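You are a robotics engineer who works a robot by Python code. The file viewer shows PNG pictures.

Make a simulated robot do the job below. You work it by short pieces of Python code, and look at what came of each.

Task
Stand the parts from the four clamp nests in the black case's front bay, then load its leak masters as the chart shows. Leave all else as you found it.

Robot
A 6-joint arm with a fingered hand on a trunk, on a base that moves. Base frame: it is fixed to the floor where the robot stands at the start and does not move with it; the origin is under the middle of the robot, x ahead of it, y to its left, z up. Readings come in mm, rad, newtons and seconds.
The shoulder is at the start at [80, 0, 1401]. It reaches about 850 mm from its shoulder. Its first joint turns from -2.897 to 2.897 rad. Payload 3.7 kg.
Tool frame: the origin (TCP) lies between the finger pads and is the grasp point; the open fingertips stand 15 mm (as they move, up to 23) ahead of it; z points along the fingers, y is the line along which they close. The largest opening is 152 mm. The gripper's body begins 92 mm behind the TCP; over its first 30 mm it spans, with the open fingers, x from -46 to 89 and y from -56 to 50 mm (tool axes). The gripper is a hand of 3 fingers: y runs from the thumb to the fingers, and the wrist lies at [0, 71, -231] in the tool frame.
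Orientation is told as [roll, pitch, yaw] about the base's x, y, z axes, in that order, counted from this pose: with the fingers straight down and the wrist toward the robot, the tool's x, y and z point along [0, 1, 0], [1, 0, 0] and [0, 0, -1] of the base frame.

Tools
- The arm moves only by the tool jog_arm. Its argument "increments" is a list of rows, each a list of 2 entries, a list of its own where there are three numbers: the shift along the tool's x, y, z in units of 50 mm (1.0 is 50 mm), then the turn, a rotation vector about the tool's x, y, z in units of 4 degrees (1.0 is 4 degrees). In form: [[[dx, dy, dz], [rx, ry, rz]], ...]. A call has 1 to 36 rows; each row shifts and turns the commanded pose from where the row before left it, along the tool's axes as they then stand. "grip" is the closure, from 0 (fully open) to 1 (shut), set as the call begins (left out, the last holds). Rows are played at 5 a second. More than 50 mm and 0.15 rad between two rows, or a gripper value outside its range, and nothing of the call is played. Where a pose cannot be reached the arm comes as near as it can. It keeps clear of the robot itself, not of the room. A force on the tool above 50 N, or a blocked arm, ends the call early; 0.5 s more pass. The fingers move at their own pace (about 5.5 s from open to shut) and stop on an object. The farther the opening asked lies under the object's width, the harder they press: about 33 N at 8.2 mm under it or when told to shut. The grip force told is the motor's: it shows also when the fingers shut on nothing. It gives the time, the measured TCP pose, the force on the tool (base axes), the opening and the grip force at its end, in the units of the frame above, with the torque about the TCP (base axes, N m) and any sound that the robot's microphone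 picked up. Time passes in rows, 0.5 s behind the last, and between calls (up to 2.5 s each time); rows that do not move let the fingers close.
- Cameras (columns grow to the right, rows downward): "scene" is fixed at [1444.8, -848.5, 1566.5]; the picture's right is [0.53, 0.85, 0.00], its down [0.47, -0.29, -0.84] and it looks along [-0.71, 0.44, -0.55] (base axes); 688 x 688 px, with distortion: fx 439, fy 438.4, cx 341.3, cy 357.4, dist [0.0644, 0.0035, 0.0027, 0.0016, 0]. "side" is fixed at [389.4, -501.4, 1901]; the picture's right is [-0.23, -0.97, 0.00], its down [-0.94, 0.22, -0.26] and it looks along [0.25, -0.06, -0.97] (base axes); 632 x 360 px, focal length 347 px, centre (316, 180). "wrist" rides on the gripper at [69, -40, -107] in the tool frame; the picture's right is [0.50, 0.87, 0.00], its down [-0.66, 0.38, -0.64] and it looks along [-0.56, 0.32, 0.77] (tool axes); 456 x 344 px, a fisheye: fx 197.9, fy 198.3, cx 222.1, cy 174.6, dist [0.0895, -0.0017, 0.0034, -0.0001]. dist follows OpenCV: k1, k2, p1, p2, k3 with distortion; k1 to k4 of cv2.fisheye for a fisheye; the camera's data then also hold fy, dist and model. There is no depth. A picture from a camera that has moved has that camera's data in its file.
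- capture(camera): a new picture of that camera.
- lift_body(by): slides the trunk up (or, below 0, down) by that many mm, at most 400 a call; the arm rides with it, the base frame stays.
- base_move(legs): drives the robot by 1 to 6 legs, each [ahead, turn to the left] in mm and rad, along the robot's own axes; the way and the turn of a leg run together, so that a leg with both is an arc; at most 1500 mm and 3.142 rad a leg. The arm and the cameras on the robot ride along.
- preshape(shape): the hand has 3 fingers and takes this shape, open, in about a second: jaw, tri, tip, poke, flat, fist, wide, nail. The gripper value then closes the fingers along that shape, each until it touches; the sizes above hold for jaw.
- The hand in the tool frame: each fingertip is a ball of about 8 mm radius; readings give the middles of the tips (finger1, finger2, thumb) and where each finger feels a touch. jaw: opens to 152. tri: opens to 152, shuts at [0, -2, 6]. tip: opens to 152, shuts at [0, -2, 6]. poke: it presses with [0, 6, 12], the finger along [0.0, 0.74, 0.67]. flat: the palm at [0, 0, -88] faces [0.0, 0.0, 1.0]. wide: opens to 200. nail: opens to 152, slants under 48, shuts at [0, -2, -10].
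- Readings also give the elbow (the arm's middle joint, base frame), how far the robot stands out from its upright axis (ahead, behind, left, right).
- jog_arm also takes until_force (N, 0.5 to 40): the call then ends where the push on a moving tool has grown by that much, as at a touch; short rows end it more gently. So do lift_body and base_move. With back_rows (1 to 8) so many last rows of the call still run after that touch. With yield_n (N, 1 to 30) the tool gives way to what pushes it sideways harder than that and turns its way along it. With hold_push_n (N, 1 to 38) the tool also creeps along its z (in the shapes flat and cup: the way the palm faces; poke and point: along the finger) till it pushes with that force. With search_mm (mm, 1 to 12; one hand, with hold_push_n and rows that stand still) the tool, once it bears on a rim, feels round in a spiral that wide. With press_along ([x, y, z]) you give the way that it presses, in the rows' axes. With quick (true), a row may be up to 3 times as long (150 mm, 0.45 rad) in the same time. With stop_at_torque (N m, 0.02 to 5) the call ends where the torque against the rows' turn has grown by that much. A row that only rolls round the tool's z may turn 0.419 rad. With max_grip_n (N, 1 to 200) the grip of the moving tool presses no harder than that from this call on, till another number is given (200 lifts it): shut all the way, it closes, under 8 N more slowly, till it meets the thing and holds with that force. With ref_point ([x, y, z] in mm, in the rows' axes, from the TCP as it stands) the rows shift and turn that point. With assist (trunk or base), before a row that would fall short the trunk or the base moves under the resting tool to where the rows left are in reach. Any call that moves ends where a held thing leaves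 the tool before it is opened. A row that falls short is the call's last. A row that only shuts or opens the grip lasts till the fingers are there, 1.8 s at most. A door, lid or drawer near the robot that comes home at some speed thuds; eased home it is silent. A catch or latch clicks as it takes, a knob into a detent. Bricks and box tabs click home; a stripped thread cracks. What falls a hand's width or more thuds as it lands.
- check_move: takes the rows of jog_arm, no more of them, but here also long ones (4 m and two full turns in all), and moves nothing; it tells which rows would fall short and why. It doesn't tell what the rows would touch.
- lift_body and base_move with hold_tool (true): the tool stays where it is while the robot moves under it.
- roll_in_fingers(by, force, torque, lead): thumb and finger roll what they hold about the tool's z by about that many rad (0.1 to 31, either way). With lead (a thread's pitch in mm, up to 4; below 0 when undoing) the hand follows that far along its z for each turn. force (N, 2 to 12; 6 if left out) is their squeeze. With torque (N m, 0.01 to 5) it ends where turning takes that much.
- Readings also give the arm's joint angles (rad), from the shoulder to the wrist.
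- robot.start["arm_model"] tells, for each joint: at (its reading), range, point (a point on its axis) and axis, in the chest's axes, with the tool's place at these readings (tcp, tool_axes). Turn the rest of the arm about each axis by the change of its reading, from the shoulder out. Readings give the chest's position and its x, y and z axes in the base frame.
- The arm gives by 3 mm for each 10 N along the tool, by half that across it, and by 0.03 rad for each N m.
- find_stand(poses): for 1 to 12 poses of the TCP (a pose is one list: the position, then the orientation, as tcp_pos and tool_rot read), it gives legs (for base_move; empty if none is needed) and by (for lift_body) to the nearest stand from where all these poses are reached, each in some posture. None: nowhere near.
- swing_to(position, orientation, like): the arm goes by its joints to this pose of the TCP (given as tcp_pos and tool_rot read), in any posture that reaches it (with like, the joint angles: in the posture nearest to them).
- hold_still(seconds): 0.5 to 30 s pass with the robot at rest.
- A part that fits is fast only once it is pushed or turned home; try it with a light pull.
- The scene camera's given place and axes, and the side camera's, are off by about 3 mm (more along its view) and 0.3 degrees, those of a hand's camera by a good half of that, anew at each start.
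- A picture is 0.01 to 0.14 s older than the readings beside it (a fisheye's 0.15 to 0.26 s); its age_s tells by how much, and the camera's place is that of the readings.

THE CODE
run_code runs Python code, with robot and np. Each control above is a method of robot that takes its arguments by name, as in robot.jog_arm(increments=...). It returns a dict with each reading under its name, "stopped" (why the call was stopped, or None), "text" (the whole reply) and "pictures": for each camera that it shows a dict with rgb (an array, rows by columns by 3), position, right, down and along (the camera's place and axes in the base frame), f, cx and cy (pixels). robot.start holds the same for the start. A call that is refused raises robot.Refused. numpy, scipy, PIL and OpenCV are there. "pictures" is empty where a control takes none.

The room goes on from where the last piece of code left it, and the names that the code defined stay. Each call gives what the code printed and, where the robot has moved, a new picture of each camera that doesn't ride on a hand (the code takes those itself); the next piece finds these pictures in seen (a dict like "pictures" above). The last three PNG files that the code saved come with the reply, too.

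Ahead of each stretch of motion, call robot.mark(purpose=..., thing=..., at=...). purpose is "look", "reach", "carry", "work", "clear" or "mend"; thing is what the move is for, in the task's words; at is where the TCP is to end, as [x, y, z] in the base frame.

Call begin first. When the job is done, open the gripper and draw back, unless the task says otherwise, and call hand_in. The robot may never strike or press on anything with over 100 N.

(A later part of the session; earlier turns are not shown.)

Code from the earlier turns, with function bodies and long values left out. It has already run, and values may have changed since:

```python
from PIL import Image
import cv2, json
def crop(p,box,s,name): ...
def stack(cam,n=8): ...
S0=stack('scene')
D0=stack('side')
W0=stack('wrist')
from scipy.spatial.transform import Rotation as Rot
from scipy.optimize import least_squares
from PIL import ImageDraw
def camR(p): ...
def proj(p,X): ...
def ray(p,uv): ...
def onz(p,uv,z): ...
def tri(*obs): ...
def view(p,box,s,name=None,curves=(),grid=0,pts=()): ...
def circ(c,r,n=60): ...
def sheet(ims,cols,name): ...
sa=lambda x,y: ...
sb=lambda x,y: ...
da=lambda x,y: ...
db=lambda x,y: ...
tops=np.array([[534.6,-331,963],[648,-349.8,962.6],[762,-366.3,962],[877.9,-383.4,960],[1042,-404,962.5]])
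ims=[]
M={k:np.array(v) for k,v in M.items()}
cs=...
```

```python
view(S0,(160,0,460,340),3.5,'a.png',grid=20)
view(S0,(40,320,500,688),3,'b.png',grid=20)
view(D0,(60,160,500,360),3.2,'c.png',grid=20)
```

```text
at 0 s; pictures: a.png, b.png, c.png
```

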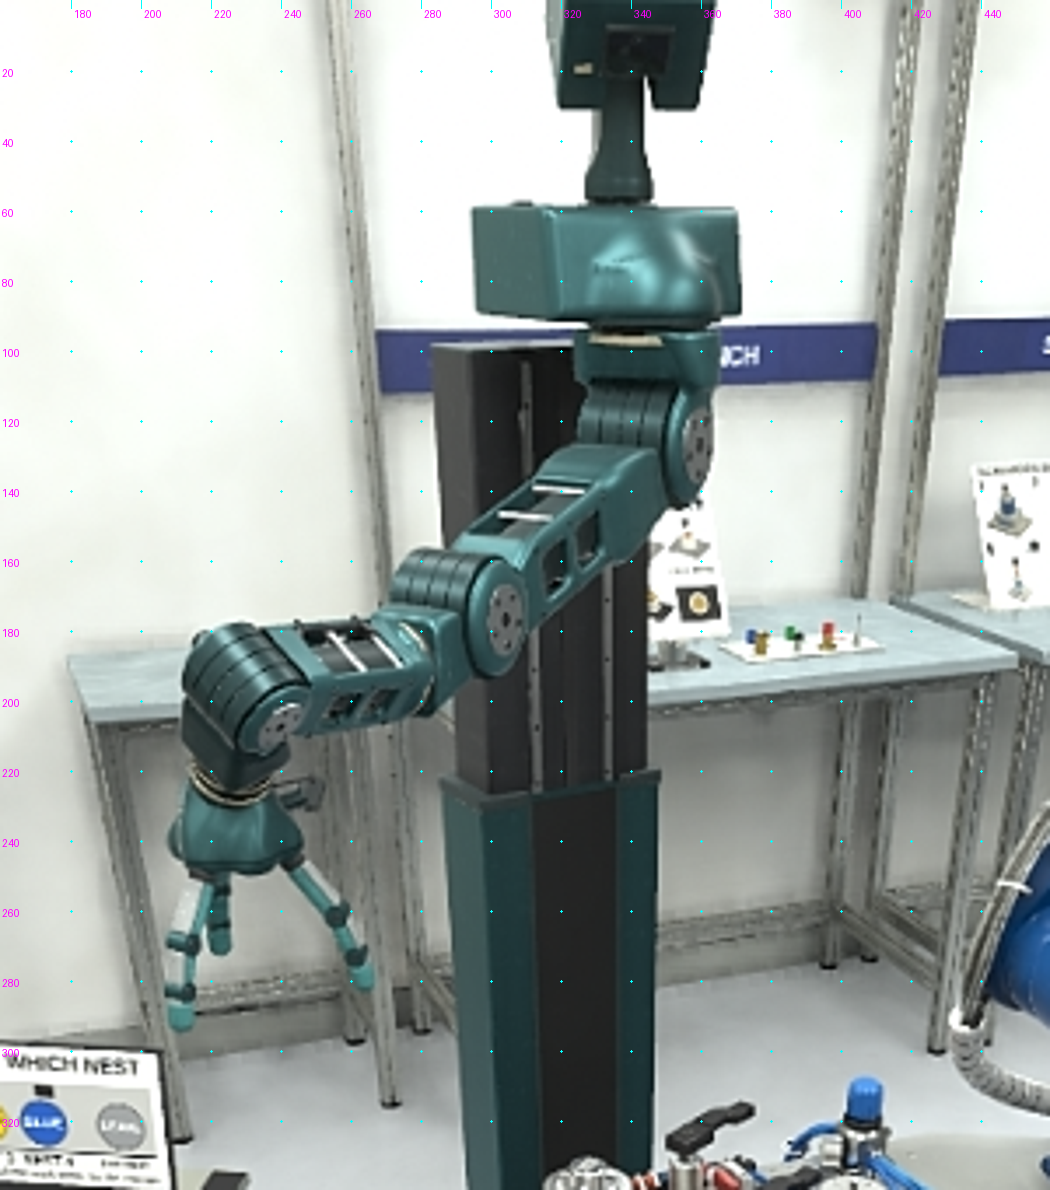

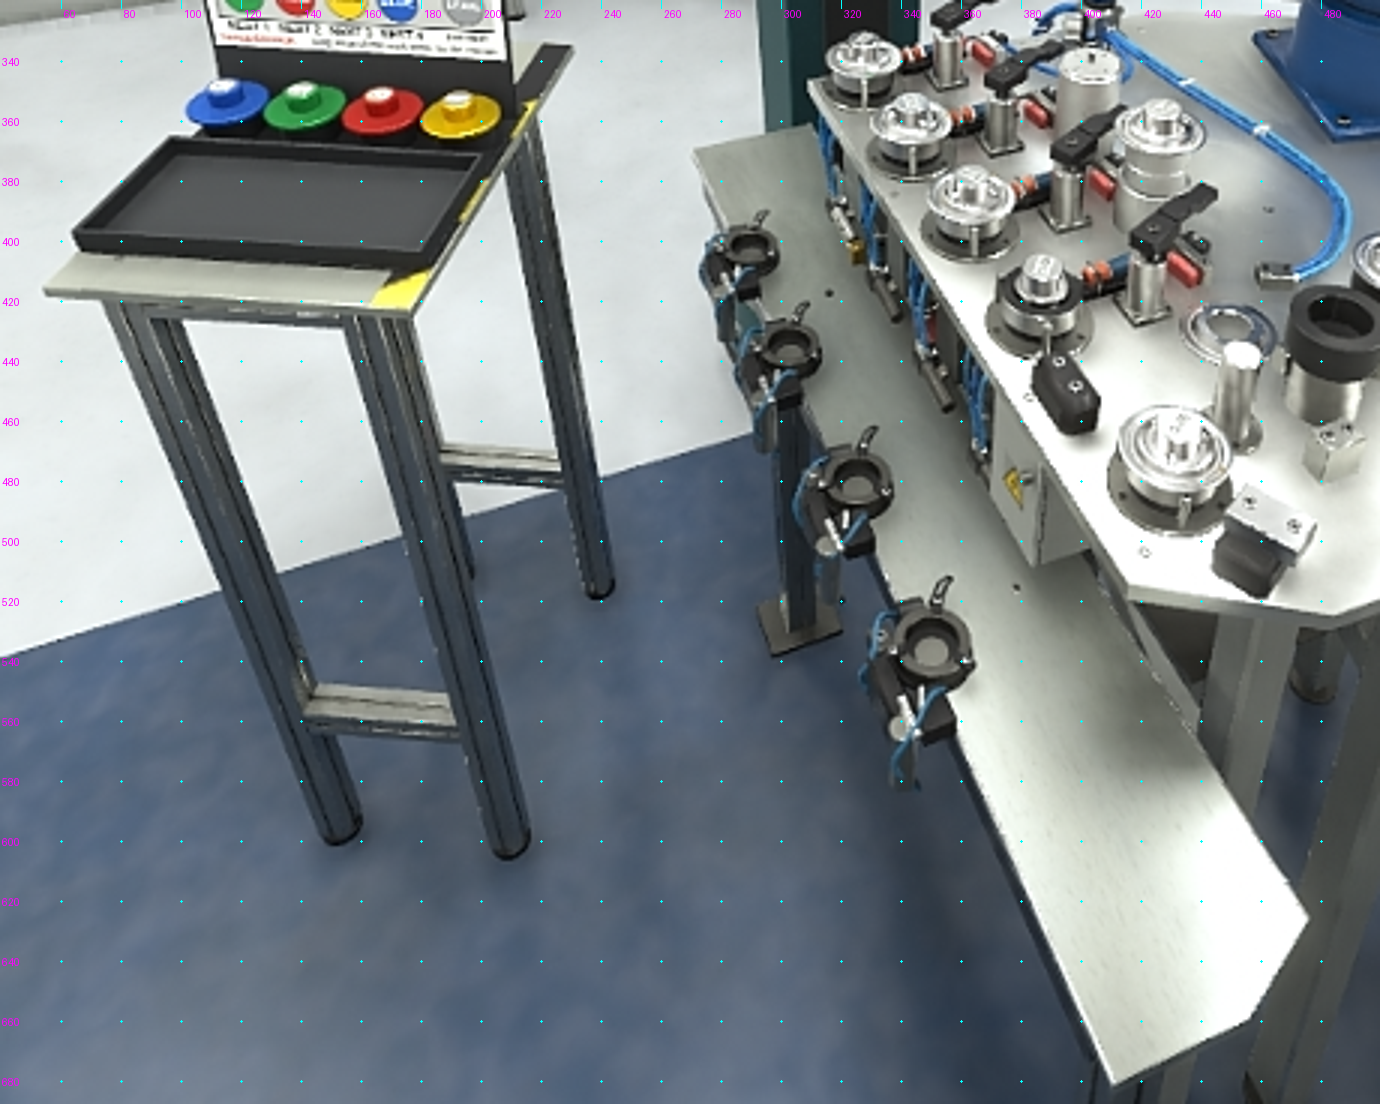

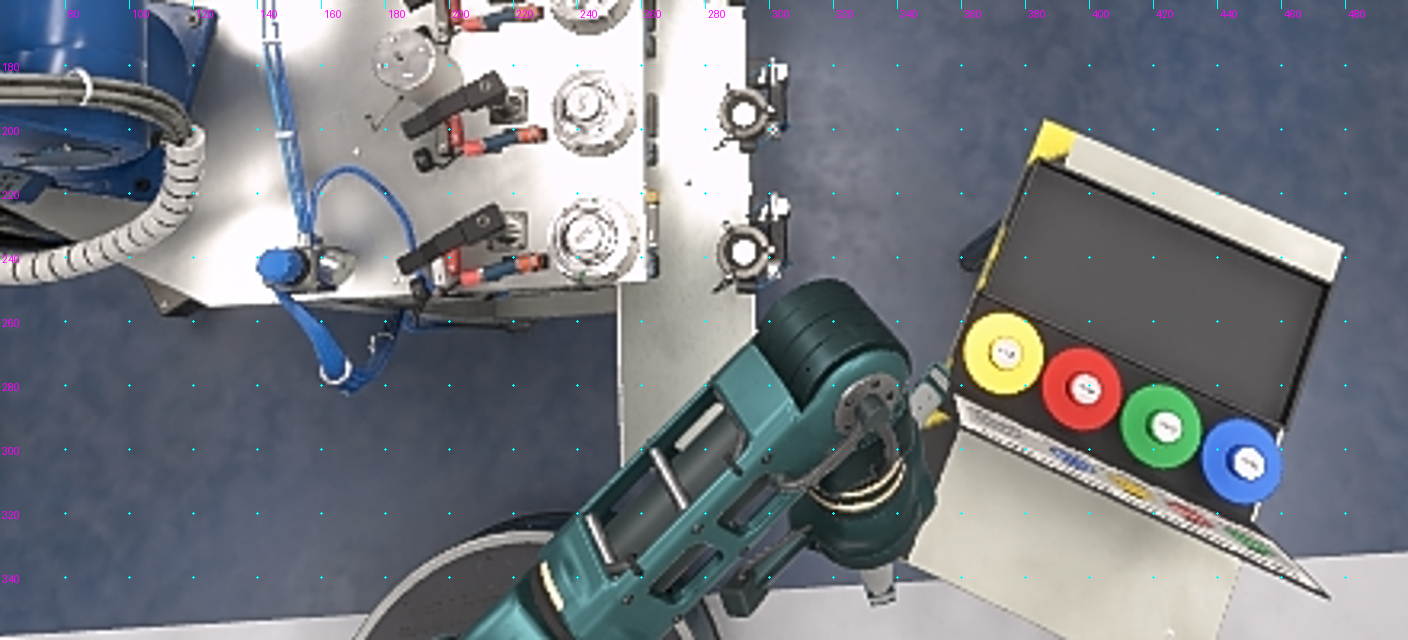

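```python
s3=lambda x,y:np.array([40+x/3-.5,320+y/3-.5]); w3=lambda x,y:np.array([x/3-.5,y/3-.5]); d3=lambda x,y:np.array([60+x/3.2-.5,160+y/3.2-.5])
s35=lambda x,y:np.array([160+x/3.5-.5,y/3.5-.5])
X,e=tri((S0,s3(692,150)),(W0,w3(712,89)));print('shelf near corner',X,e)
Y,e=tri((S0,s3(1113,1082)),(D0,db(789,48)));print('shelf far',Y,e)
print('table back corner',*tri((S0,s3(573,45)),(W0,w3(513,170))))
print('table back corner2',onz(W0,w3(178,392),858))
for q in [(620,290),(622,460),(755,300)]: print('shelf edge',onz(D0,d3(*q),X[2]))
for q in [(645,280),(205,303),(120,265)]: print('bench edge',onz(D0,d3(*q),907))
for z in (700,800,900):print('hose',onz(D0,d3(345,392),z))
for q in [(598,590),(510,850),(340,835),(460,575),(757,612),(842,640),(775,657)]: print('foot',onz(S0,s3(*q),0))
print('legs wrist',onz(W0,w3(600,140),0),onz(W0,w3(670,300),0))
for z in (100,200,300):
    print(z,[onz(D0,d3(*q),z) for q in [(355,638),(420,565),(540,532),(540,512),(715,630)]])
print('foot',onz(D0,d3(178,310),0),onz(D0,d3(510,328),0))
def P6(t,yaw): return list(map(float,t))+[0,0,float(np.radians(yaw))]
for yaw in (143,-97,-37,180,100):
    poses=[P6(tops[0],yaw),P6(tops[3],yaw),P6(M['blue'],yaw),P6(M['yellow'],yaw),P6([335,-880,900],yaw)]
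    print(yaw,robot.find_stand(poses=poses)['text'])
```

```text
shelf near corner [ 302.694 -422.073  734.772] [array([-0.38,  0.07]), array([ 0.49, -0.41])]
shelf far [1225.654 -583.835  740.398] [array([ 0.44, -0.13]), array([0.19, 0.05])]
table back corner [ 226.852 -510.953  858.694] [array([0.24, 0.04]), array([-0.36,  0.31])]
table back corner2 [  50.891 -743.401  858.   ]
shelf edge [ 507.638 -316.322  734.772]
shelf edge [ 344.002 -288.133  734.772]
shelf edge [ 466.104 -449.78   734.772]
bench edge [ 493.688 -366.68   907.   ]
bench edge [561.854  12.619 907.   ]
bench edge [612.054  82.931 907.   ]
hose [473.689 -13.937 700.   ]
hose [466.671 -54.525 800.   ]
hose [459.653 -95.113 900.   ]
foot [ 211.866 -589.145    0.   ]
foot [ 489.345 -796.292    0.   ]
foot [ 365.519 -956.146    0.   ]
foot [  84.927 -742.786   -0.   ]
foot [ 360.631 -418.043    0.   ]
foot [ 459.11  -340.341    0.   ]
foot [ 434.19  -427.752    0.   ]
legs wrist [ 214.156 -574.916    0.   ] [ 481.365 -783.183    0.   ]
100 [array([164.483, 256.763, 100.   ]), array([241.695, 149.817, 100.   ]), array([246.311, -32.822, 100.   ]), array([274.203, -37.436, 100.   ]), array([  54.277, -262.627,  100.   ])]
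200 [array([176.972, 214.666, 200.   ]), array([249.896, 113.659, 200.   ]), array([254.256, -58.84 , 200.   ]), array([280.599, -63.197, 200.   ]), array([  72.884, -275.885,  200.   ])]
300 [array([189.46, 172.57, 300.  ]), array([258.098,  77.5  , 300.   ]), array([262.201, -84.857, 300.   ]), array([286.996, -88.959, 300.   ]), array([  91.492, -289.143,  300.   ])]
foot [717.941 526.658   0.   ] [562.574  -9.859   0.   ]
143 legs: None
by: None
-97 legs: None
by: None
-37 legs: [[0.0, -0.829], [1220.9, 0.0], [0.0, 2.4]]
by: -100.0
180 legs: None
by: None
100 legs: None
by: None
at 0 s; pictures: scene, side
```

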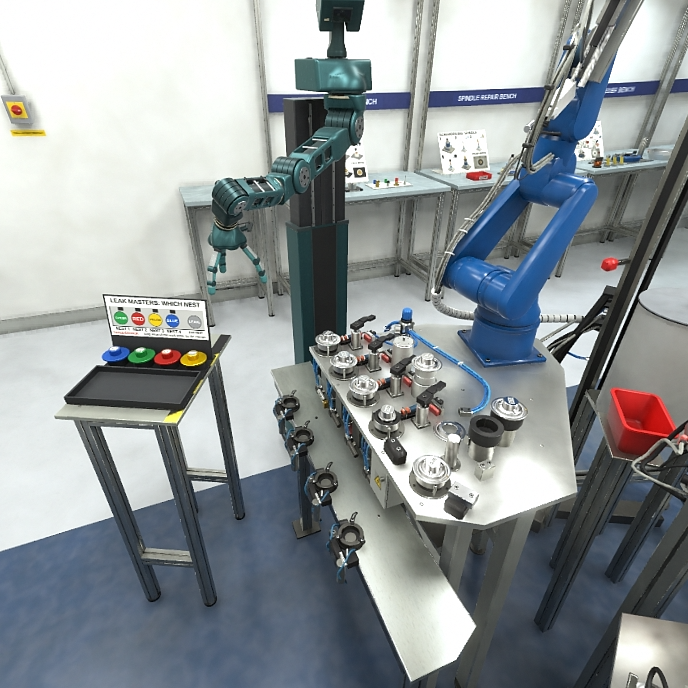

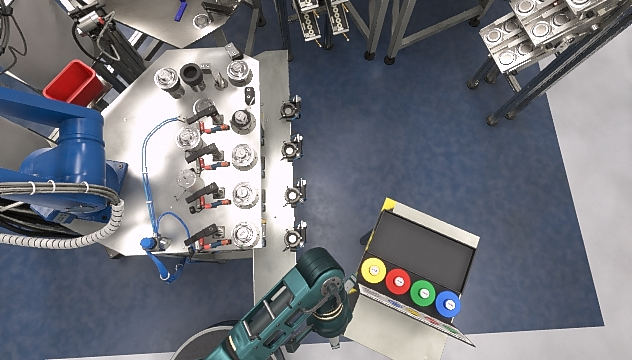

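```python
def bright(p,g=0.6):
    q=dict(p); q['rgb']=(255*(p['rgb']/255.)**g).astype(np.uint8); return q
gr=[]
for x in range(200,900,100): gr.append((np.c_[np.full(30,x),np.linspace(-500,400,30),np.zeros(30)],'yellow' if x!=500 else 'red'))
for y in range(-500,401,100): gr.append((np.c_[np.linspace(200,800,30),np.full(30,y),np.zeros(30)],'yellow' if y else 'red'))
view(bright(D0),(90,235,310,360),6,'a.png',curves=[circ([0,0,200],268),(circ([0,0,50],268),'red')],grid=10)
sheet([view(bright(W0),(230,0,440,110),6,grid=10),view(bright(W0),(230,0,440,110),6,curves=gr)],1,'b.png')
view(bright(S0),(265,400,345,550),7,'c.png',grid=10)
```

```text
at 0 s; pictures: a.png, b.png, c.png
```

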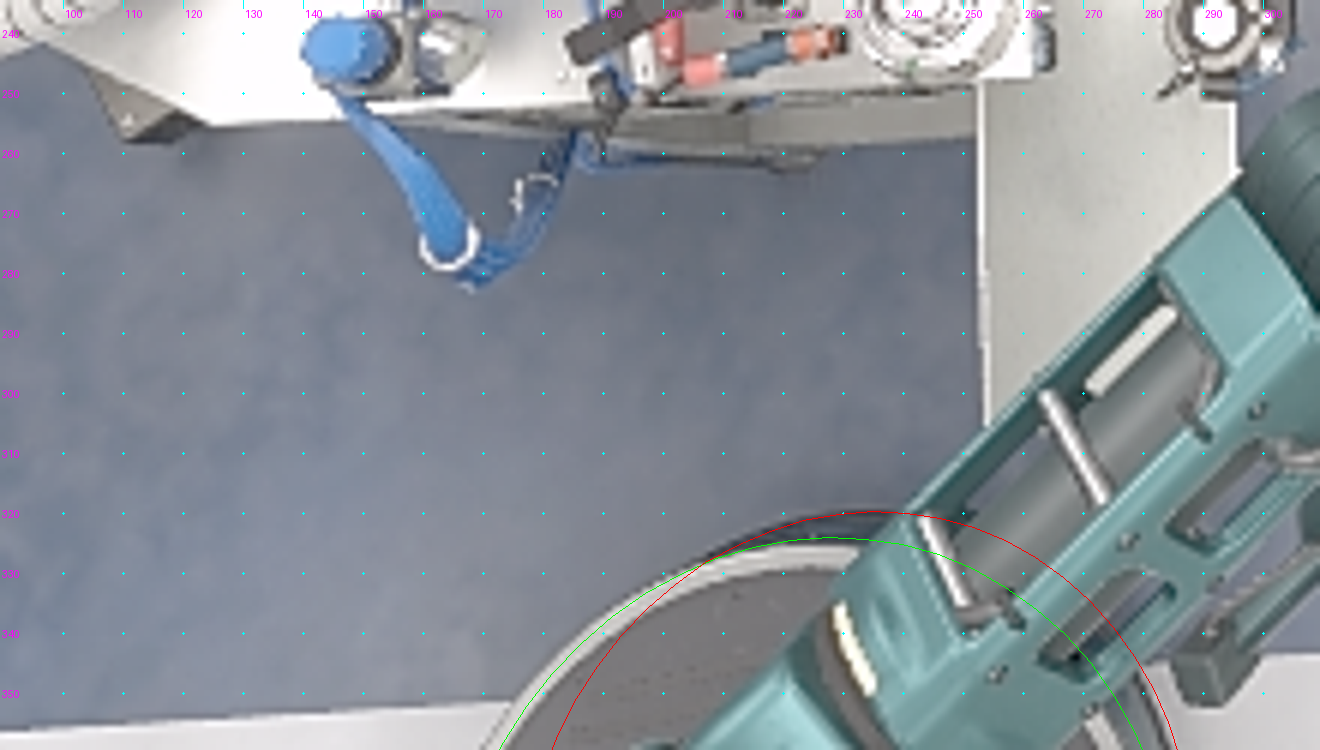

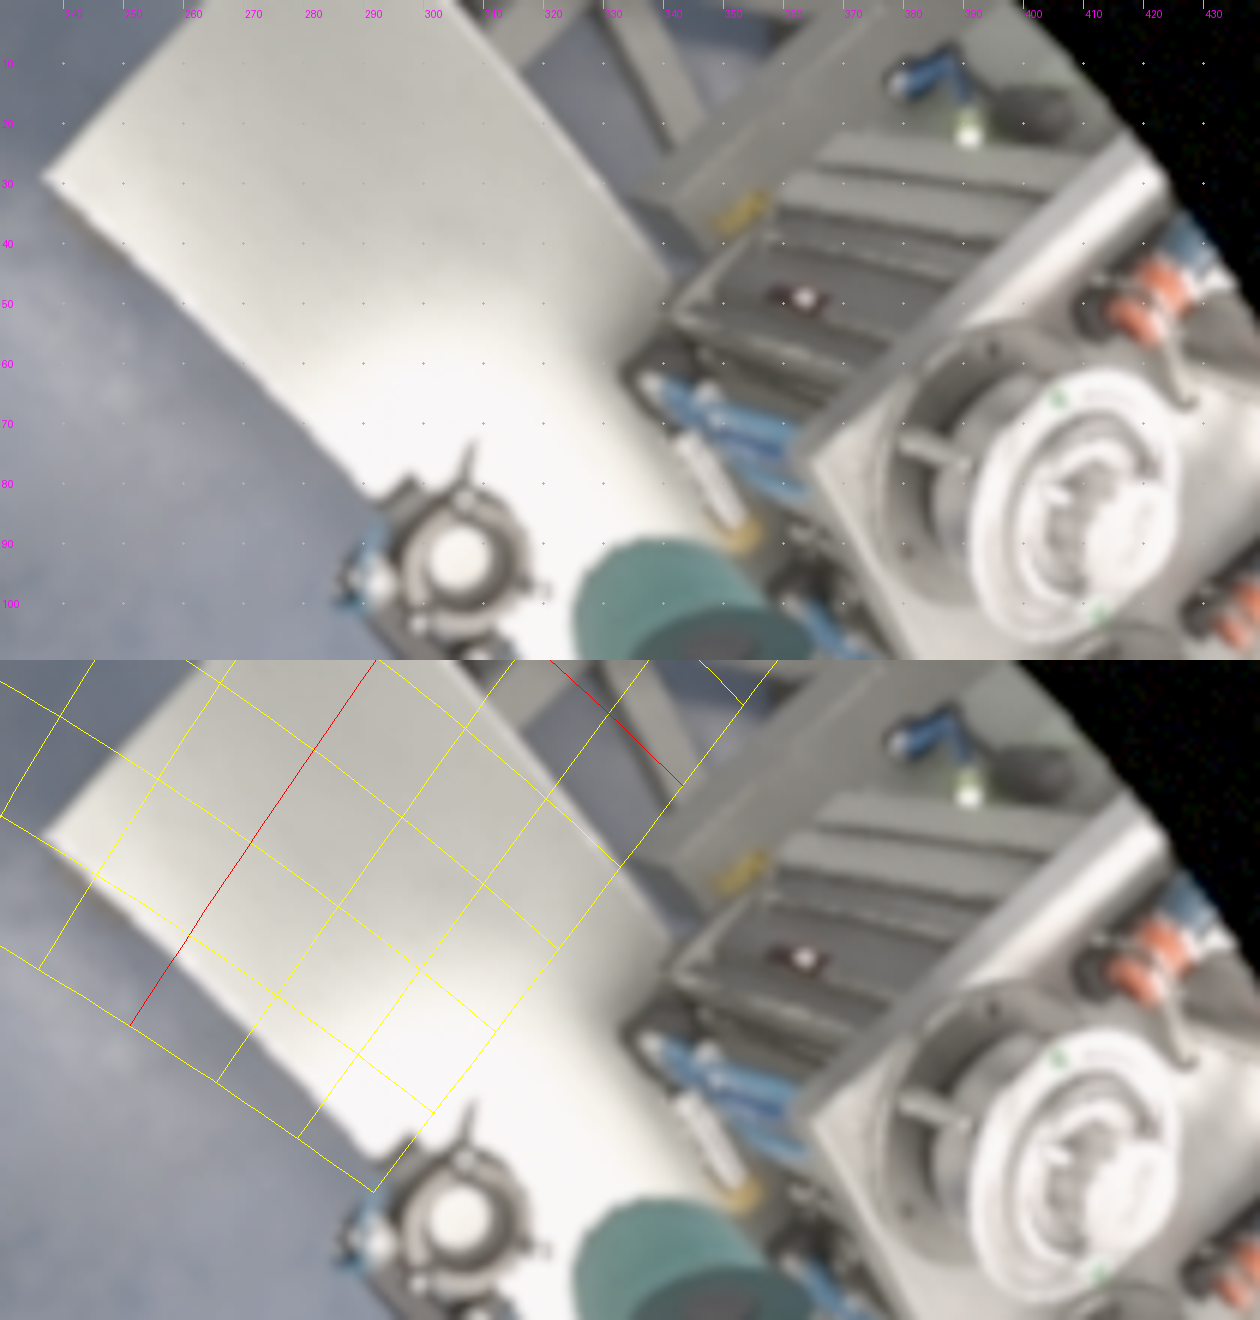

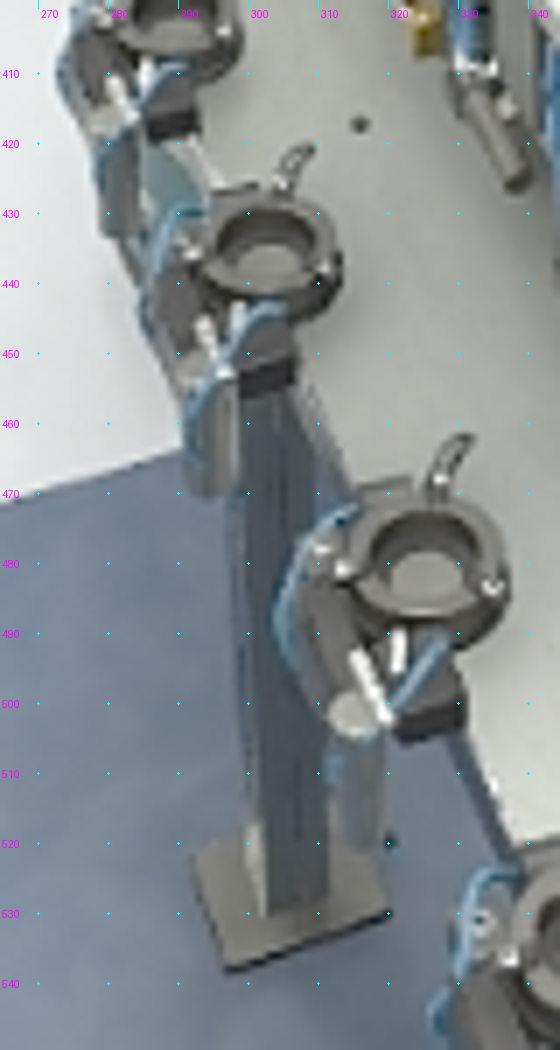

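```python
AM=robot.start['arm_model']; q0=np.array(AM['at']); PT=np.array(AM['point']); AX=np.array(AM['axis']); RG=np.array(AM['range']); JI=[0,1,3,4,5,6]
def Rz(a): return Rot.from_euler('z',a).as_matrix()
R0=np.array([[0,1,0],[1,0,0],[0,0,-1.]]).T
def Rtool(rpy): return Rot.from_euler('xyz',rpy).as_matrix()@R0
def Ry(yawdeg): return Rtool([0,0,np.radians(yawdeg)])
def fk(q,st):
    R=Rz(st[2]);t=np.array([st[0],st[1],st[3]],float);pts=[]
    for i in range(7):
        pts.append(R@PT[i]+t)
        if i==2: continue
        Q=Rot.from_rotvec(AX[i]/np.linalg.norm(AX[i])*(q[i]-q0[i])).as_matrix()
        t=t+R@(PT[i]-Q@PT[i]);R=R@Q
    return R@np.array(AM['tcp'])+t,R@np.array(AM['tool_axes']).T,np.array(pts)
def ik(p,R,st,qs):
    lo=RG[JI,0].copy();hi=RG[JI,1].copy();lo[2]=0.24
    def f(x):
        q=np.zeros(7);q[JI]=x;a,b,_=fk(q,st);return np.r_[a-p,300*Rot.from_matrix(b@R.T).as_rotvec()]
    s=least_squares(f,np.clip(np.array(qs)[JI],lo+1e-3,hi-1e-3),bounds=(lo,hi));q=np.zeros(7);q[JI]=s.x;return q,np.linalg.norm(s.fun)
U=np.array([.605,.796,0]);N=np.array([.796,-.605,0])
print('lid bottom',*tri((S0,sa(965,410)),(D0,da(108,590))))
LT=[np.array([149,-819,1043.]),np.array([322,-588,1043.])]
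LID=np.array([LT[0]+(LT[1]-LT[0])*a+b*(N*30-[0,0,170]) for a in np.linspace(0,1,30) for b in np.linspace(0,1,15)])
def segd(Pn,a,b):
    t=np.clip((Pn-a)@(b-a)/((b-a)@(b-a)),0,1);return np.linalg.norm(Pn-a-np.outer(t,b-a),axis=1).min()
def clear(q,st,Pn=LID):
    p,R,pts=fk(q,st); T=lambda v:p+R@np.array(v,float)
    return dict(up=segd(Pn,pts[1],pts[3])-60,fore=segd(Pn,pts[4],pts[5])-55,fl=segd(Pn,pts[5],T([0,0,-135]))-48,palm=segd(Pn,T([0,0,-120]),T([0,0,-92]))-56,cam=segd(Pn,T([69,-40,-107]),T([85,-49,-125]))-25)
view(S0,(190,100,380,300),5,'a.png',curves=[fk(q0,[1,0,0,1401])[2][[1,3,4,5,6]]]+[(np.array([c+r*(np.cos(t)*S0['right']+np.sin(t)*S0['down']) for t in np.linspace(0,6.3,30)]),'yellow') for c,r in zip(fk(q0,[1,0,0,1401])[2][[3,4,5]],(60,55,55))])
BC=np.array([383.5,-812,905.])
def test(st,targets):
    s=np.array(st[:2])+80*np.array([np.cos(st[2]),np.sin(st[2])])
    for n,p,yaw in targets:
        p=np.array(p,float);az=np.arctan2(*(p[:2]-s)[::-1])
        q,e=ik(p,Ry(yaw),st,[st[2]-az,.9,0,.9,0,-.9,2.6])
        print(n,p,'az %.0f'%np.degrees(az),'err %.1f'%e,q.round(2),{k:round(v) for k,v in clear(q,st).items()},'elbow',fk(q,st)[2][3].round())
dz=np.array([0,0,5])
A=[240,-50,np.radians(-28),1350]; B=[105,-205,np.radians(-50),1350]
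print('A');test(A,[('n4',tops[3]+dz,175),('n4up',tops[3]+dz*14,175),('n3',tops[2]+dz,175),('bay',BC+110*U,125),('yel',M['yellow']+dz,125)])
print('B');test(B,[('n%d'%(i+1),tops[i]+dz,190) for i in range(3)]+[('n1up',tops[0]+dz*14,190)]+[(k,v+dz,125) for k,v in M.items()]+[('bay',BC+u*U,135) for u in (110,45,-30,-100)])
```

```text
lid bottom [ 338.042 -606.455  899.079] [array([-0.35,  0.01]), array([-0.35, -0.02])]
A
n4 [ 877.9 -383.4  965. ] az -28 err 0.0 [ 0.04  1.03  0.    0.63  0.32 -1.04  2.63] {'up': 399, 'fore': 413, 'fl': 503, 'palm': 535, 'cam': 579} elbow [ 580. -244. 1206.]
n4up [ 877.9 -383.4 1030. ] az -28 err 0.0 [ 0.04  1.06  0.    0.82  0.29 -1.24  2.7 ] {'up': 403, 'fore': 424, 'fl': 524, 'palm': 542, 'cam': 587} elbow [ 583. -246. 1214.]
n3 [ 762.  -366.3  967. ] az -32 err 0.0 [ 0.13  0.62  0.    1.5   0.33 -1.49  2.69] {'up': 350, 'fore': 351, 'fl': 413, 'palm': 436, 'cam': 472} elbow [ 495. -219. 1092.]
bay [ 450.05 -724.44  905.  ] az -78 err 15.4 [ 0.91  1.11  0.    0.24  0.42 -0.72  2.47] {'up': 206, 'fore': 77, 'fl': 92, 'palm': 108, 'cam': 158} elbow [ 365. -404. 1230.]
yel [ 361.3 -659.5  920. ] az -85 err 0.0 [ 1.06  0.72  0.    1.1   0.39 -1.24  2.54] {'up': 199, 'fore': 46, 'fl': 20, 'palm': 12, 'cam': 62} elbow [ 316. -340. 1118.]
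B
n1 [ 534.6 -331.   968. ] az -10 err 0.0 [-0.63  0.25  0.    2.16  0.27 -1.75  2.86] {'up': 238, 'fore': 221, 'fl': 275, 'palm': 278, 'cam': 305} elbow [ 270. -294. 1027.]
n2 [ 648.  -349.8  967.6] az -10 err 0.0 [-0.65  0.52  0.    1.68  0.25 -1.55  2.82] {'up': 220, 'fore': 232, 'fl': 327, 'palm': 348, 'cam': 393} elbow [ 352. -311. 1072.]
n3 [ 762.  -366.3  967. ] az -9 err 0.0 [-0.67  0.88  0.    0.96  0.26 -1.19  2.75] {'up': 250, 'fore': 280, 'fl': 405, 'palm': 436, 'cam': 493} elbow [ 437. -325. 1160.]
n1up [ 534.6 -331.  1033. ] az -10 err 0.0 [-0.63  0.4   0.    2.26  0.29 -1.98  2.93] {'up': 222, 'fore': 224, 'fl': 305, 'palm': 287, 'cam': 318} elbow [ 316. -306. 1049.]
blue [ 228.6 -834.   920. ] az -83 err 0.0 [ 0.64  0.71  0.    1.13  0.36 -1.24  2.58] {'up': 119, 'fore': 42, 'fl': 18, 'palm': 11, 'cam': 70} elbow [ 172. -515. 1114.]
green [ 272.3 -776.   920. ] az -77 err 0.0 [ 0.53  0.54  0.    1.46  0.29 -1.35  2.73] {'up': 121, 'fore': 33, 'fl': 19, 'palm': 11, 'cam': 60} elbow [ 190. -469. 1075.]
red [ 317. -718.  920.] az -70 err 0.0 [ 0.4   0.41  0.    1.68  0.2  -1.42  2.87] {'up': 140, 'fore': 29, 'fl': 19, 'palm': 12, 'cam': 62} elbow [ 205. -426. 1051.]
yellow [ 361.3 -659.5  920. ] az -62 err 2.4 [ 0.25  0.31  0.    1.85  0.11 -1.46  3.  ] {'up': 166, 'fore': 28, 'fl': 19, 'palm': 12, 'cam': 62} elbow [ 216. -389. 1035.]
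bay [ 450.05 -724.44  905.  ] az -57 err 0.0 [ 0.16  0.58  0.    1.32  0.17 -1.22  2.89] {'up': 92, 'fore': 0, 'fl': 99, 'palm': 118, 'cam': 181} elbow [ 267. -452. 1084.]
bay [ 410.725 -776.18   905.   ] az -63 err 0.0 [ 0.28  0.68  0.    1.14  0.25 -1.16  2.75] {'up': 77, 'fore': 3, 'fl': 99, 'palm': 117, 'cam': 180} elbow [ 254. -486. 1106.]
bay [ 365.35 -835.88  905.  ] az -70 err 0.0 [ 0.4   0.85  0.    0.79  0.36 -1.03  2.57] {'up': 87, 'fore': 27, 'fl': 98, 'palm': 117, 'cam': 180} elbow [ 238. -534. 1152.]
bay [ 323.  -891.6  905. ] az -75 err 14.9 [ 0.5   1.11  0.    0.24  0.52 -0.78  2.29] {'up': 145, 'fore': 65, 'fl': 89, 'palm': 107, 'cam': 170} elbow [ 221. -581. 1230.]
at 0 s; pictures: a.png
```

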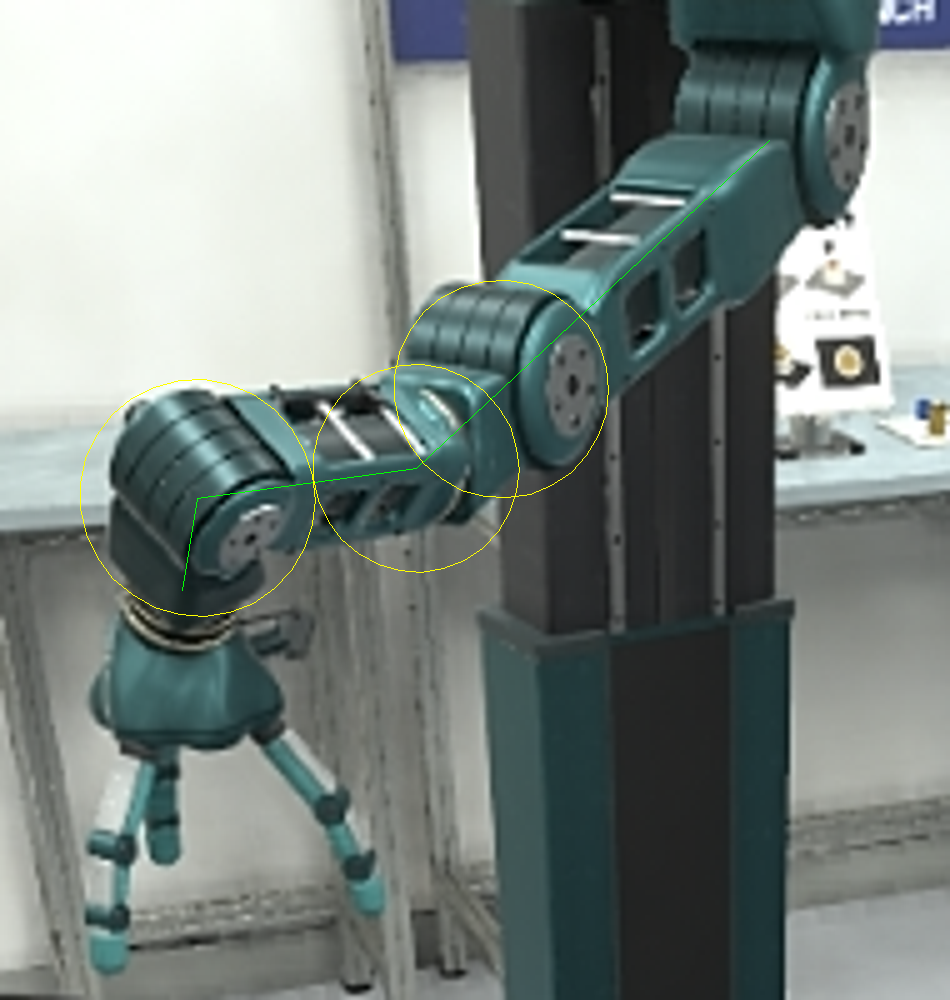

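```python
c=[onz(S0,u,5) for u in [(292,522),(297,538),(320,530)]];print(c,c[0]+c[2]-c[1])
A=[243,-52,np.radians(-24),1360]; B=[90,-230,np.radians(-45),1360]
SP={4:(108,22),1:(53,-20),2:(-21,20),3:(-95,-20)}
test(A,[('n4',tops[3]+dz,175)])
for k,(u,n) in SP.items():
    test(B,[('bay%d yaw%d'%(k,y),BC+u*U+n*N,y) for y in (130,160,190,220)])
test(B,[('n%d yaw%d'%(i+1,y),tops[i]+dz*h,y) for i in range(3) for h in (1,13) for y in (200,230)]+[(k,v+dz*h,143) for k,v in M.items() for h in (1,16)])
view(S0,(400,120,620,380),4,'a.png',grid=20);view(D0,(0,60,200,280),5,'b.png',grid=20)
```

```text
[array([ 358.143, -415.744,    5.   ]), array([ 433.725, -430.909,    5.   ]), array([ 450.824, -336.312,    5.   ])] [ 375.241 -321.147    5.   ]
n4 [ 877.9 -383.4  965. ] az -28 err 0.0 [ 0.12  1.01  0.    0.64  0.33 -1.03  2.61] {'up': 403, 'fore': 415, 'fl': 503, 'palm': 535, 'cam': 579} elbow [ 581. -242. 1209.]
bay4 yaw130 [ 466.352 -739.342  905.   ] az -55 err 8.3 [ 0.2   0.6   0.    1.23  0.1  -1.15  3.  ] {'up': 79, 'fore': 2, 'fl': 116, 'palm': 138, 'cam': 196} elbow [ 270. -472. 1099.]
bay4 yaw160 [ 466.352 -739.342  905.   ] az -55 err 0.0 [ 0.25  0.65  0.    1.15  0.44 -1.26  2.43] {'up': 72, 'fore': 1, 'fl': 119, 'palm': 139, 'cam': 230} elbow [ 266. -489. 1110.]
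bay4 yaw190 [ 466.352 -739.342  905.   ] az -55 err 0.0 [ 0.29  0.78  0.    0.91  0.66 -1.46  1.89] {'up': 70, 'fore': 18, 'fl': 135, 'palm': 139, 'cam': 249} elbow [ 272. -519. 1141.]
bay4 yaw220 [ 466.352 -739.342  905.   ] az -55 err 0.4 [ 0.3   1.09  0.    0.24  0.68 -1.52  1.26] {'up': 132, 'fore': 84, 'fl': 154, 'palm': 139, 'cam': 248} elbow [ 297. -568. 1233.]
bay1 yaw130 [ 399.645 -757.712  905.   ] az -62 err 0.0 [ 0.32  0.54  0.    1.35  0.16 -1.21  2.9 ] {'up': 90, 'fore': -1, 'fl': 83, 'palm': 97, 'cam': 154} elbow [ 239. -471. 1086.]
bay1 yaw160 [ 399.645 -757.712  905.   ] az -62 err 0.0 [ 0.39  0.61  0.    1.24  0.51 -1.35  2.33] {'up': 83, 'fore': 4, 'fl': 84, 'palm': 97, 'cam': 188} elbow [ 233. -492. 1099.]
bay1 yaw190 [ 399.645 -757.712  905.   ] az -62 err 0.0 [ 0.42  0.73  0.    1.    0.68 -1.57  1.82] {'up': 77, 'fore': 14, 'fl': 97, 'palm': 97, 'cam': 208} elbow [ 236. -523. 1129.]
bay1 yaw220 [ 399.645 -757.712  905.   ] az -62 err 0.0 [ 0.42  0.93  0.    0.6   0.67 -1.74  1.28] {'up': 98, 'fore': 46, 'fl': 113, 'palm': 97, 'cam': 206} elbow [ 252. -561. 1183.]
bay2 yaw130 [ 386.715 -840.816  905.   ] az -67 err 0.0 [ 0.41  0.82  0.    0.82  0.25 -0.98  2.75] {'up': 81, 'fore': 26, 'fl': 115, 'palm': 136, 'cam': 193} elbow [ 246. -541. 1153.]
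bay2 yaw160 [ 386.715 -840.816  905.   ] az -67 err 0.0 [ 0.47  0.96  0.    0.51  0.61 -1.09  2.06] {'up': 109, 'fore': 52, 'fl': 116, 'palm': 136, 'cam': 227} elbow [ 240. -572. 1194.]
bay2 yaw190 [ 386.715 -840.816  905.   ] az -67 err 20.7 [ 0.49  1.1   0.    0.24  0.72 -1.28  1.49] {'up': 143, 'fore': 78, 'fl': 118, 'palm': 122, 'cam': 232} elbow [ 239. -592. 1236.]
bay2 yaw220 [ 386.715 -840.816  905.   ] az -67 err 47.2 [ 0.48  1.11  0.    0.24  0.63 -1.56  1.1 ] {'up': 147, 'fore': 86, 'fl': 115, 'palm': 104, 'cam': 213} elbow [ 243. -594. 1241.]
bay3 yaw130 [ 310.105 -875.52   905.   ] az -74 err 0.0 [ 0.57  0.88  0.    0.69  0.37 -0.96  2.54] {'up': 105, 'fore': 38, 'fl': 83, 'palm': 96, 'cam': 155} elbow [ 208. -566. 1171.]
bay3 yaw160 [ 310.105 -875.52   905.   ] az -74 err 6.9 [ 0.61  1.09  0.    0.24  0.7  -1.04  1.82] {'up': 150, 'fore': 63, 'fl': 80, 'palm': 92, 'cam': 183} elbow [ 201. -601. 1234.]
bay3 yaw190 [ 310.105 -875.52   905.   ] az -74 err 33.3 [ 0.63  1.1   0.    0.24  0.71 -1.35  1.39] {'up': 155, 'fore': 69, 'fl': 77, 'palm': 77, 'cam': 187} elbow [ 197. -603. 1238.]
bay3 yaw220 [ 310.105 -875.52   905.   ] az -74 err 58.9 [ 0.61  1.12  0.    0.24  0.59 -1.61  0.99] {'up': 158, 'fore': 79, 'fl': 72, 'palm': 61, 'cam': 169} elbow [ 202. -604. 1243.]
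n1 yaw200 [ 534.6 -331.   968. ] az -7 err 0.0 [-0.57  0.25  0.    2.1   0.35 -1.73  2.75] {'up': 223, 'fore': 207, 'fl': 268, 'palm': 278, 'cam': 319} elbow [ 263. -311. 1038.]
n1 yaw230 [ 534.6 -331.   968. ] az -7 err 0.0 [-0.5   0.32  0.    2.    0.67 -1.9   2.35] {'up': 206, 'fore': 190, 'fl': 257, 'palm': 278, 'cam': 356} elbow [ 281. -325. 1047.]
n1 yaw200 [ 534.6 -331.  1028. ] az -7 err 0.0 [-0.57  0.38  0.    2.2   0.37 -1.94  2.83] {'up': 209, 'fore': 211, 'fl': 299, 'palm': 286, 'cam': 330} elbow [ 302. -320. 1056.]
n1 yaw230 [ 534.6 -331.  1028. ] az -7 err 14.1 [-0.51  0.41  0.    2.07  0.72 -2.01  2.47] {'up': 196, 'fore': 195, 'fl': 285, 'palm': 288, 'cam': 366} elbow [ 309. -333. 1061.]
n2 yaw200 [ 648.  -349.8  967.6] az -7 err 0.0 [-0.59  0.54  0.    1.61  0.34 -1.53  2.69] {'up': 206, 'fore': 220, 'fl': 323, 'palm': 348, 'cam': 406} elbow [ 348. -327. 1085.]
n2 yaw230 [ 648.  -349.8  967.6] az -7 err 0.0 [-0.53  0.61  0.    1.47  0.63 -1.7   2.22] {'up': 196, 'fore': 212, 'fl': 322, 'palm': 348, 'cam': 439} elbow [ 365. -343. 1101.]
n2 yaw200 [ 648.  -349.8 1027.6] az -7 err 0.0 [-0.59  0.63  0.    1.7   0.34 -1.7   2.75] {'up': 208, 'fore': 234, 'fl': 351, 'palm': 355, 'cam': 415} elbow [ 371. -332. 1104.]
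n2 yaw230 [ 648.  -349.8 1027.6] az -7 err 0.0 [-0.53  0.7   0.    1.56  0.65 -1.84  2.33] {'up': 200, 'fore': 228, 'fl': 351, 'palm': 355, 'cam': 447} elbow [ 384. -348. 1120.]
n3 yaw200 [ 762.  -366.3  967. ] az -7 err 0.0 [-0.6   0.93  0.    0.82  0.37 -1.15  2.56] {'up': 247, 'fore': 275, 'fl': 402, 'palm': 436, 'cam': 505} elbow [ 436. -341. 1185.]
n3 yaw230 [ 762.  -366.3  967. ] az -7 err 0.2 [-0.55  1.2   0.    0.24  0.67 -1.17  1.85] {'up': 290, 'fore': 298, 'fl': 407, 'palm': 436, 'cam': 534} elbow [ 468. -362. 1268.]
n3 yaw200 [ 762.  -366.3 1027. ] az -7 err 0.0 [-0.6   0.97  0.    0.96  0.35 -1.33  2.63] {'up': 254, 'fore': 290, 'fl': 426, 'palm': 443, 'cam': 512} elbow [ 443. -343. 1197.]
n3 yaw230 [ 762.  -366.3 1027. ] az -7 err 0.0 [-0.55  1.11  0.    0.65  0.62 -1.44  2.06] {'up': 272, 'fore': 300, 'fl': 431, 'palm': 443, 'cam': 541} elbow [ 460. -360. 1241.]
blue [ 228.6 -834.   920. ] az -81 err 0.0 [ 0.73  0.69  0.    1.14  0.53 -1.36  2.28] {'up': 122, 'fore': 44, 'fl': 18, 'palm': 11, 'cam': 88} elbow [ 159. -530. 1118.]
blue [ 228.6 -834.   995. ] az -81 err 0.0 [ 0.73  0.75  0.    1.31  0.52 -1.57  2.4 ] {'up': 121, 'fore': 84, 'fl': 65, 'palm': 29, 'cam': 106} elbow [ 160. -544. 1134.]
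green [ 272.3 -776.   920. ] az -76 err 0.0 [ 0.63  0.51  0.    1.46  0.47 -1.45  2.44] {'up': 123, 'fore': 36, 'fl': 18, 'palm': 11, 'cam': 83} elbow [ 177. -482. 1080.]
green [ 272.3 -776.   995. ] az -76 err 0.0 [ 0.63  0.6   0.    1.61  0.47 -1.66  2.54] {'up': 112, 'fore': 70, 'fl': 66, 'palm': 29, 'cam': 102} elbow [ 181. -505. 1098.]
red [ 317. -718.  920.] az -68 err 0.0 [ 0.5   0.38  0.    1.69  0.4  -1.49  2.59] {'up': 139, 'fore': 32, 'fl': 19, 'palm': 12, 'cam': 84} elbow [ 191. -439. 1056.]
red [ 317. -718.  995.] az -68 err 0.0 [ 0.5   0.48  0.    1.83  0.4  -1.71  2.68] {'up': 114, 'fore': 62, 'fl': 66, 'palm': 30, 'cam': 103} elbow [ 200. -468. 1074.]
yellow [ 361.3 -659.5  920. ] az -60 err 0.0 [ 0.34  0.27  0.    1.86  0.3  -1.5   2.74] {'up': 163, 'fore': 31, 'fl': 19, 'palm': 12, 'cam': 85} elbow [ 201. -400. 1041.]
yellow [ 361.3 -659.5  995. ] az -60 err 0.0 [ 0.34  0.39  0.    2.    0.31 -1.74  2.82] {'up': 128, 'fore': 59, 'fl': 66, 'palm': 30, 'cam': 104} elbow [ 217. -433. 1058.]
at 0 s; pictures: a.png, b.png
```

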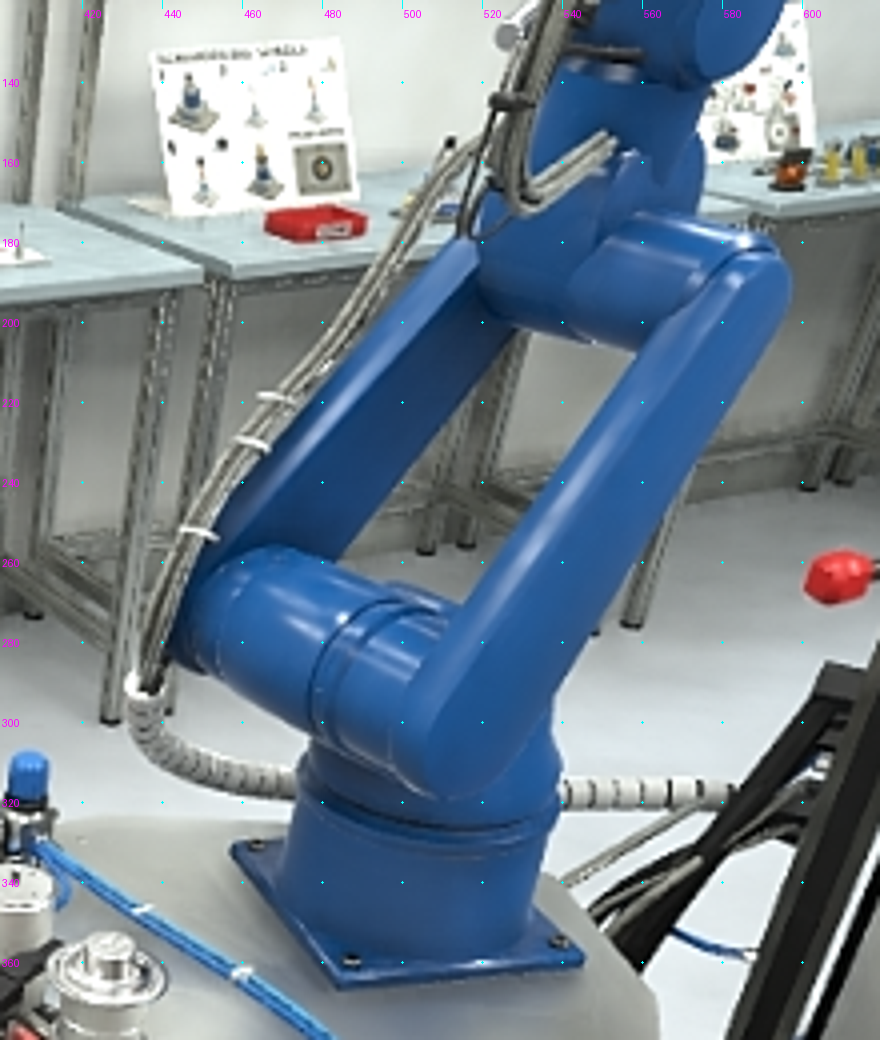

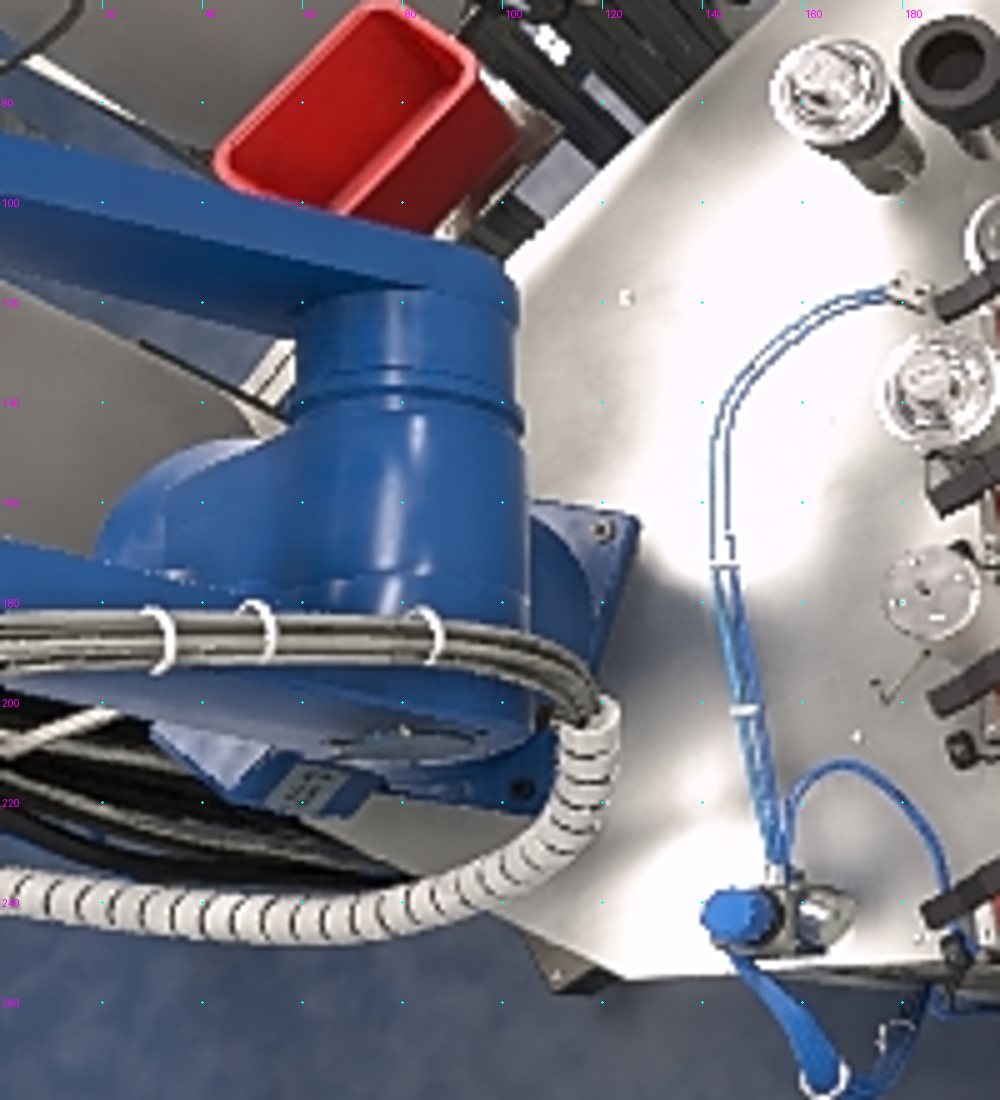

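```python
last=robot.start
CMD={'p':np.array(last['tcp_pos'],float),'R':Rtool(last['tool_rot'])}
def stand(r=None):
    r=r or last; c=r['chest position']; a=r['chest axes'][0]; return [c[0],c[1],np.arctan2(a[1],a[0]),c[2]]
def pose(r=None):
    r=r or last; return np.array(r['tcp_pos'],float),Rtool(r['tool_rot'])
def yawof(R): return np.degrees(np.arctan2(R[1,1],R[0,1]))%360
def torows(path,start=None):
    p,R=start or pose(); rows=[]
    for p2,R2 in path:
        rows.append([(R.T@(p2-p)/50).tolist(),(np.degrees(Rot.from_matrix(R.T@R2).as_rotvec())/4).tolist()]); p,R=p2,R2
    return rows
def show(r):
    global last; last=r; print(r['text']); return r
def sim(path,st=None,q=None,verbose=False):
    st=st or stand(); q=np.array(last['joint angles'] if q is None else q); worst={};emax=0;Q=[]
    for p,R in path:
        q,e=ik(p,R,st,q); emax=max(emax,e);Q.append(q)
        for k,v in clear(q,st).items(): worst[k]=min(worst.get(k,1e9),round(v))
        if verbose: print(p.round(),q.round(2),round(e,1))
    Q=np.array(Q); print('n',len(path),'err %.1f'%emax,worst,'qmin',Q.min(0).round(2),'qmax',Q.max(0).round(2)); return q
st=stand(); qa=np.array(last['joint angles']); H=np.array([598,-378,1060.])
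qb,e=ik(H,Ry(170),st,[.6,1,0,.7,.3,-1.2,2.6]);print(qb,e)
path=[];n=24
for i in range(1,n+1):
    t=i/n; s=0.6*t+0.4*(3*t*t-2*t**3)
    p,R,_=fk(qa+(qb-qa)*s,st); u,_,vt=np.linalg.svd(R); path.append((p,u@vt))
rows=torows(path)
for (p,R),r in zip(path,rows): print(p.round(),'tilt %.0f'%np.degrees(np.arccos(-R[2,2])),'step %.0f %.3f'%(50*np.linalg.norm(r[0]),np.radians(4)*np.linalg.norm(r[1])),'tips-lid',[round(np.linalg.norm(LID-(p+R@np.array(t)),axis=1).min()) for t in last['fingertips']])
print(robot.check_move(increments=rows)['text'])
```

```text
[ 0.684  1.056  0.     0.752  0.344 -1.196  2.608] 5.342873609818902e-13
[ 331. -519. 1074.] tilt 4 step 17 0.092 tips-lid [152, 56, 107]
[ 344. -529. 1072.] tilt 9 step 17 0.108 tips-lid [146, 68, 92]
[ 358. -540. 1072.] tilt 15 step 18 0.121 tips-lid [144, 82, 77]
[ 373. -550. 1073.] tilt 20 step 18 0.133 tips-lid [147, 96, 63]
[ 388. -561. 1075.] tilt 26 step 18 0.143 tips-lid [155, 110, 52]
[ 403. -570. 1079.] tilt 31 step 18 0.153 tips-lid [166, 122, 49]
[ 416. -578. 1084.] tilt 37 step 16 0.161 tips-lid [180, 130, 55]
[ 428. -584. 1089.] tilt 42 step 15 0.169 tips-lid [194, 135, 68]
[ 439. -588. 1094.] tilt 46 step 12 0.175 tips-lid [208, 136, 85]
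[ 448. -589. 1098.] tilt 49 step 10 0.180 tips-lid [220, 132, 105]
[ 456. -587. 1100.] tilt 51 step 8 0.184 tips-lid [228, 125, 125]
[ 462. -583. 1101.] tilt 52 step 8 0.187 tips-lid [232, 115, 147]
[ 469. -575. 1100.] tilt 52 step 10 0.188 tips-lid [233, 105, 169]
[ 476. -564. 1096.] tilt 50 step 13 0.189 tips-lid [229, 99, 191]
[ 483. -550. 1091.] tilt 47 step 17 0.188 tips-lid [223, 104, 214]
[ 492. -533. 1085.] tilt 44 step 20 0.185 tips-lid [216, 121, 238]
[ 502. -515. 1079.] tilt 39 step 22 0.182 tips-lid [208, 148, 261]
[ 514. -495. 1072.] tilt 34 step 24 0.176 tips-lid [204, 181, 285]
[ 528. -474. 1067.] tilt 28 step 25 0.170 tips-lid [203, 217, 308]
[ 542. -453. 1062.] tilt 22 step 26 0.161 tips-lid [208, 254, 331]
[ 557. -432. 1059.] tilt 16 step 26 0.151 tips-lid [218, 290, 353]
[ 571. -412. 1058.] tilt 10 step 25 0.140 tips-lid [232, 324, 373]
[ 585. -394. 1059.] tilt 5 step 23 0.126 tips-lid [248, 354, 391]
[ 598. -378. 1060.] tilt 0 step 21 0.111 tips-lid [265, 381, 408]
every row is in reach
fingertips at the last pose, as now bent (base frame): [[545.0, -442.0, 1055.0], [570.0, -298.0, 1055.0], [682.0, -392.0, 1055.0]]
at 0 s; pictures: scene, side
```

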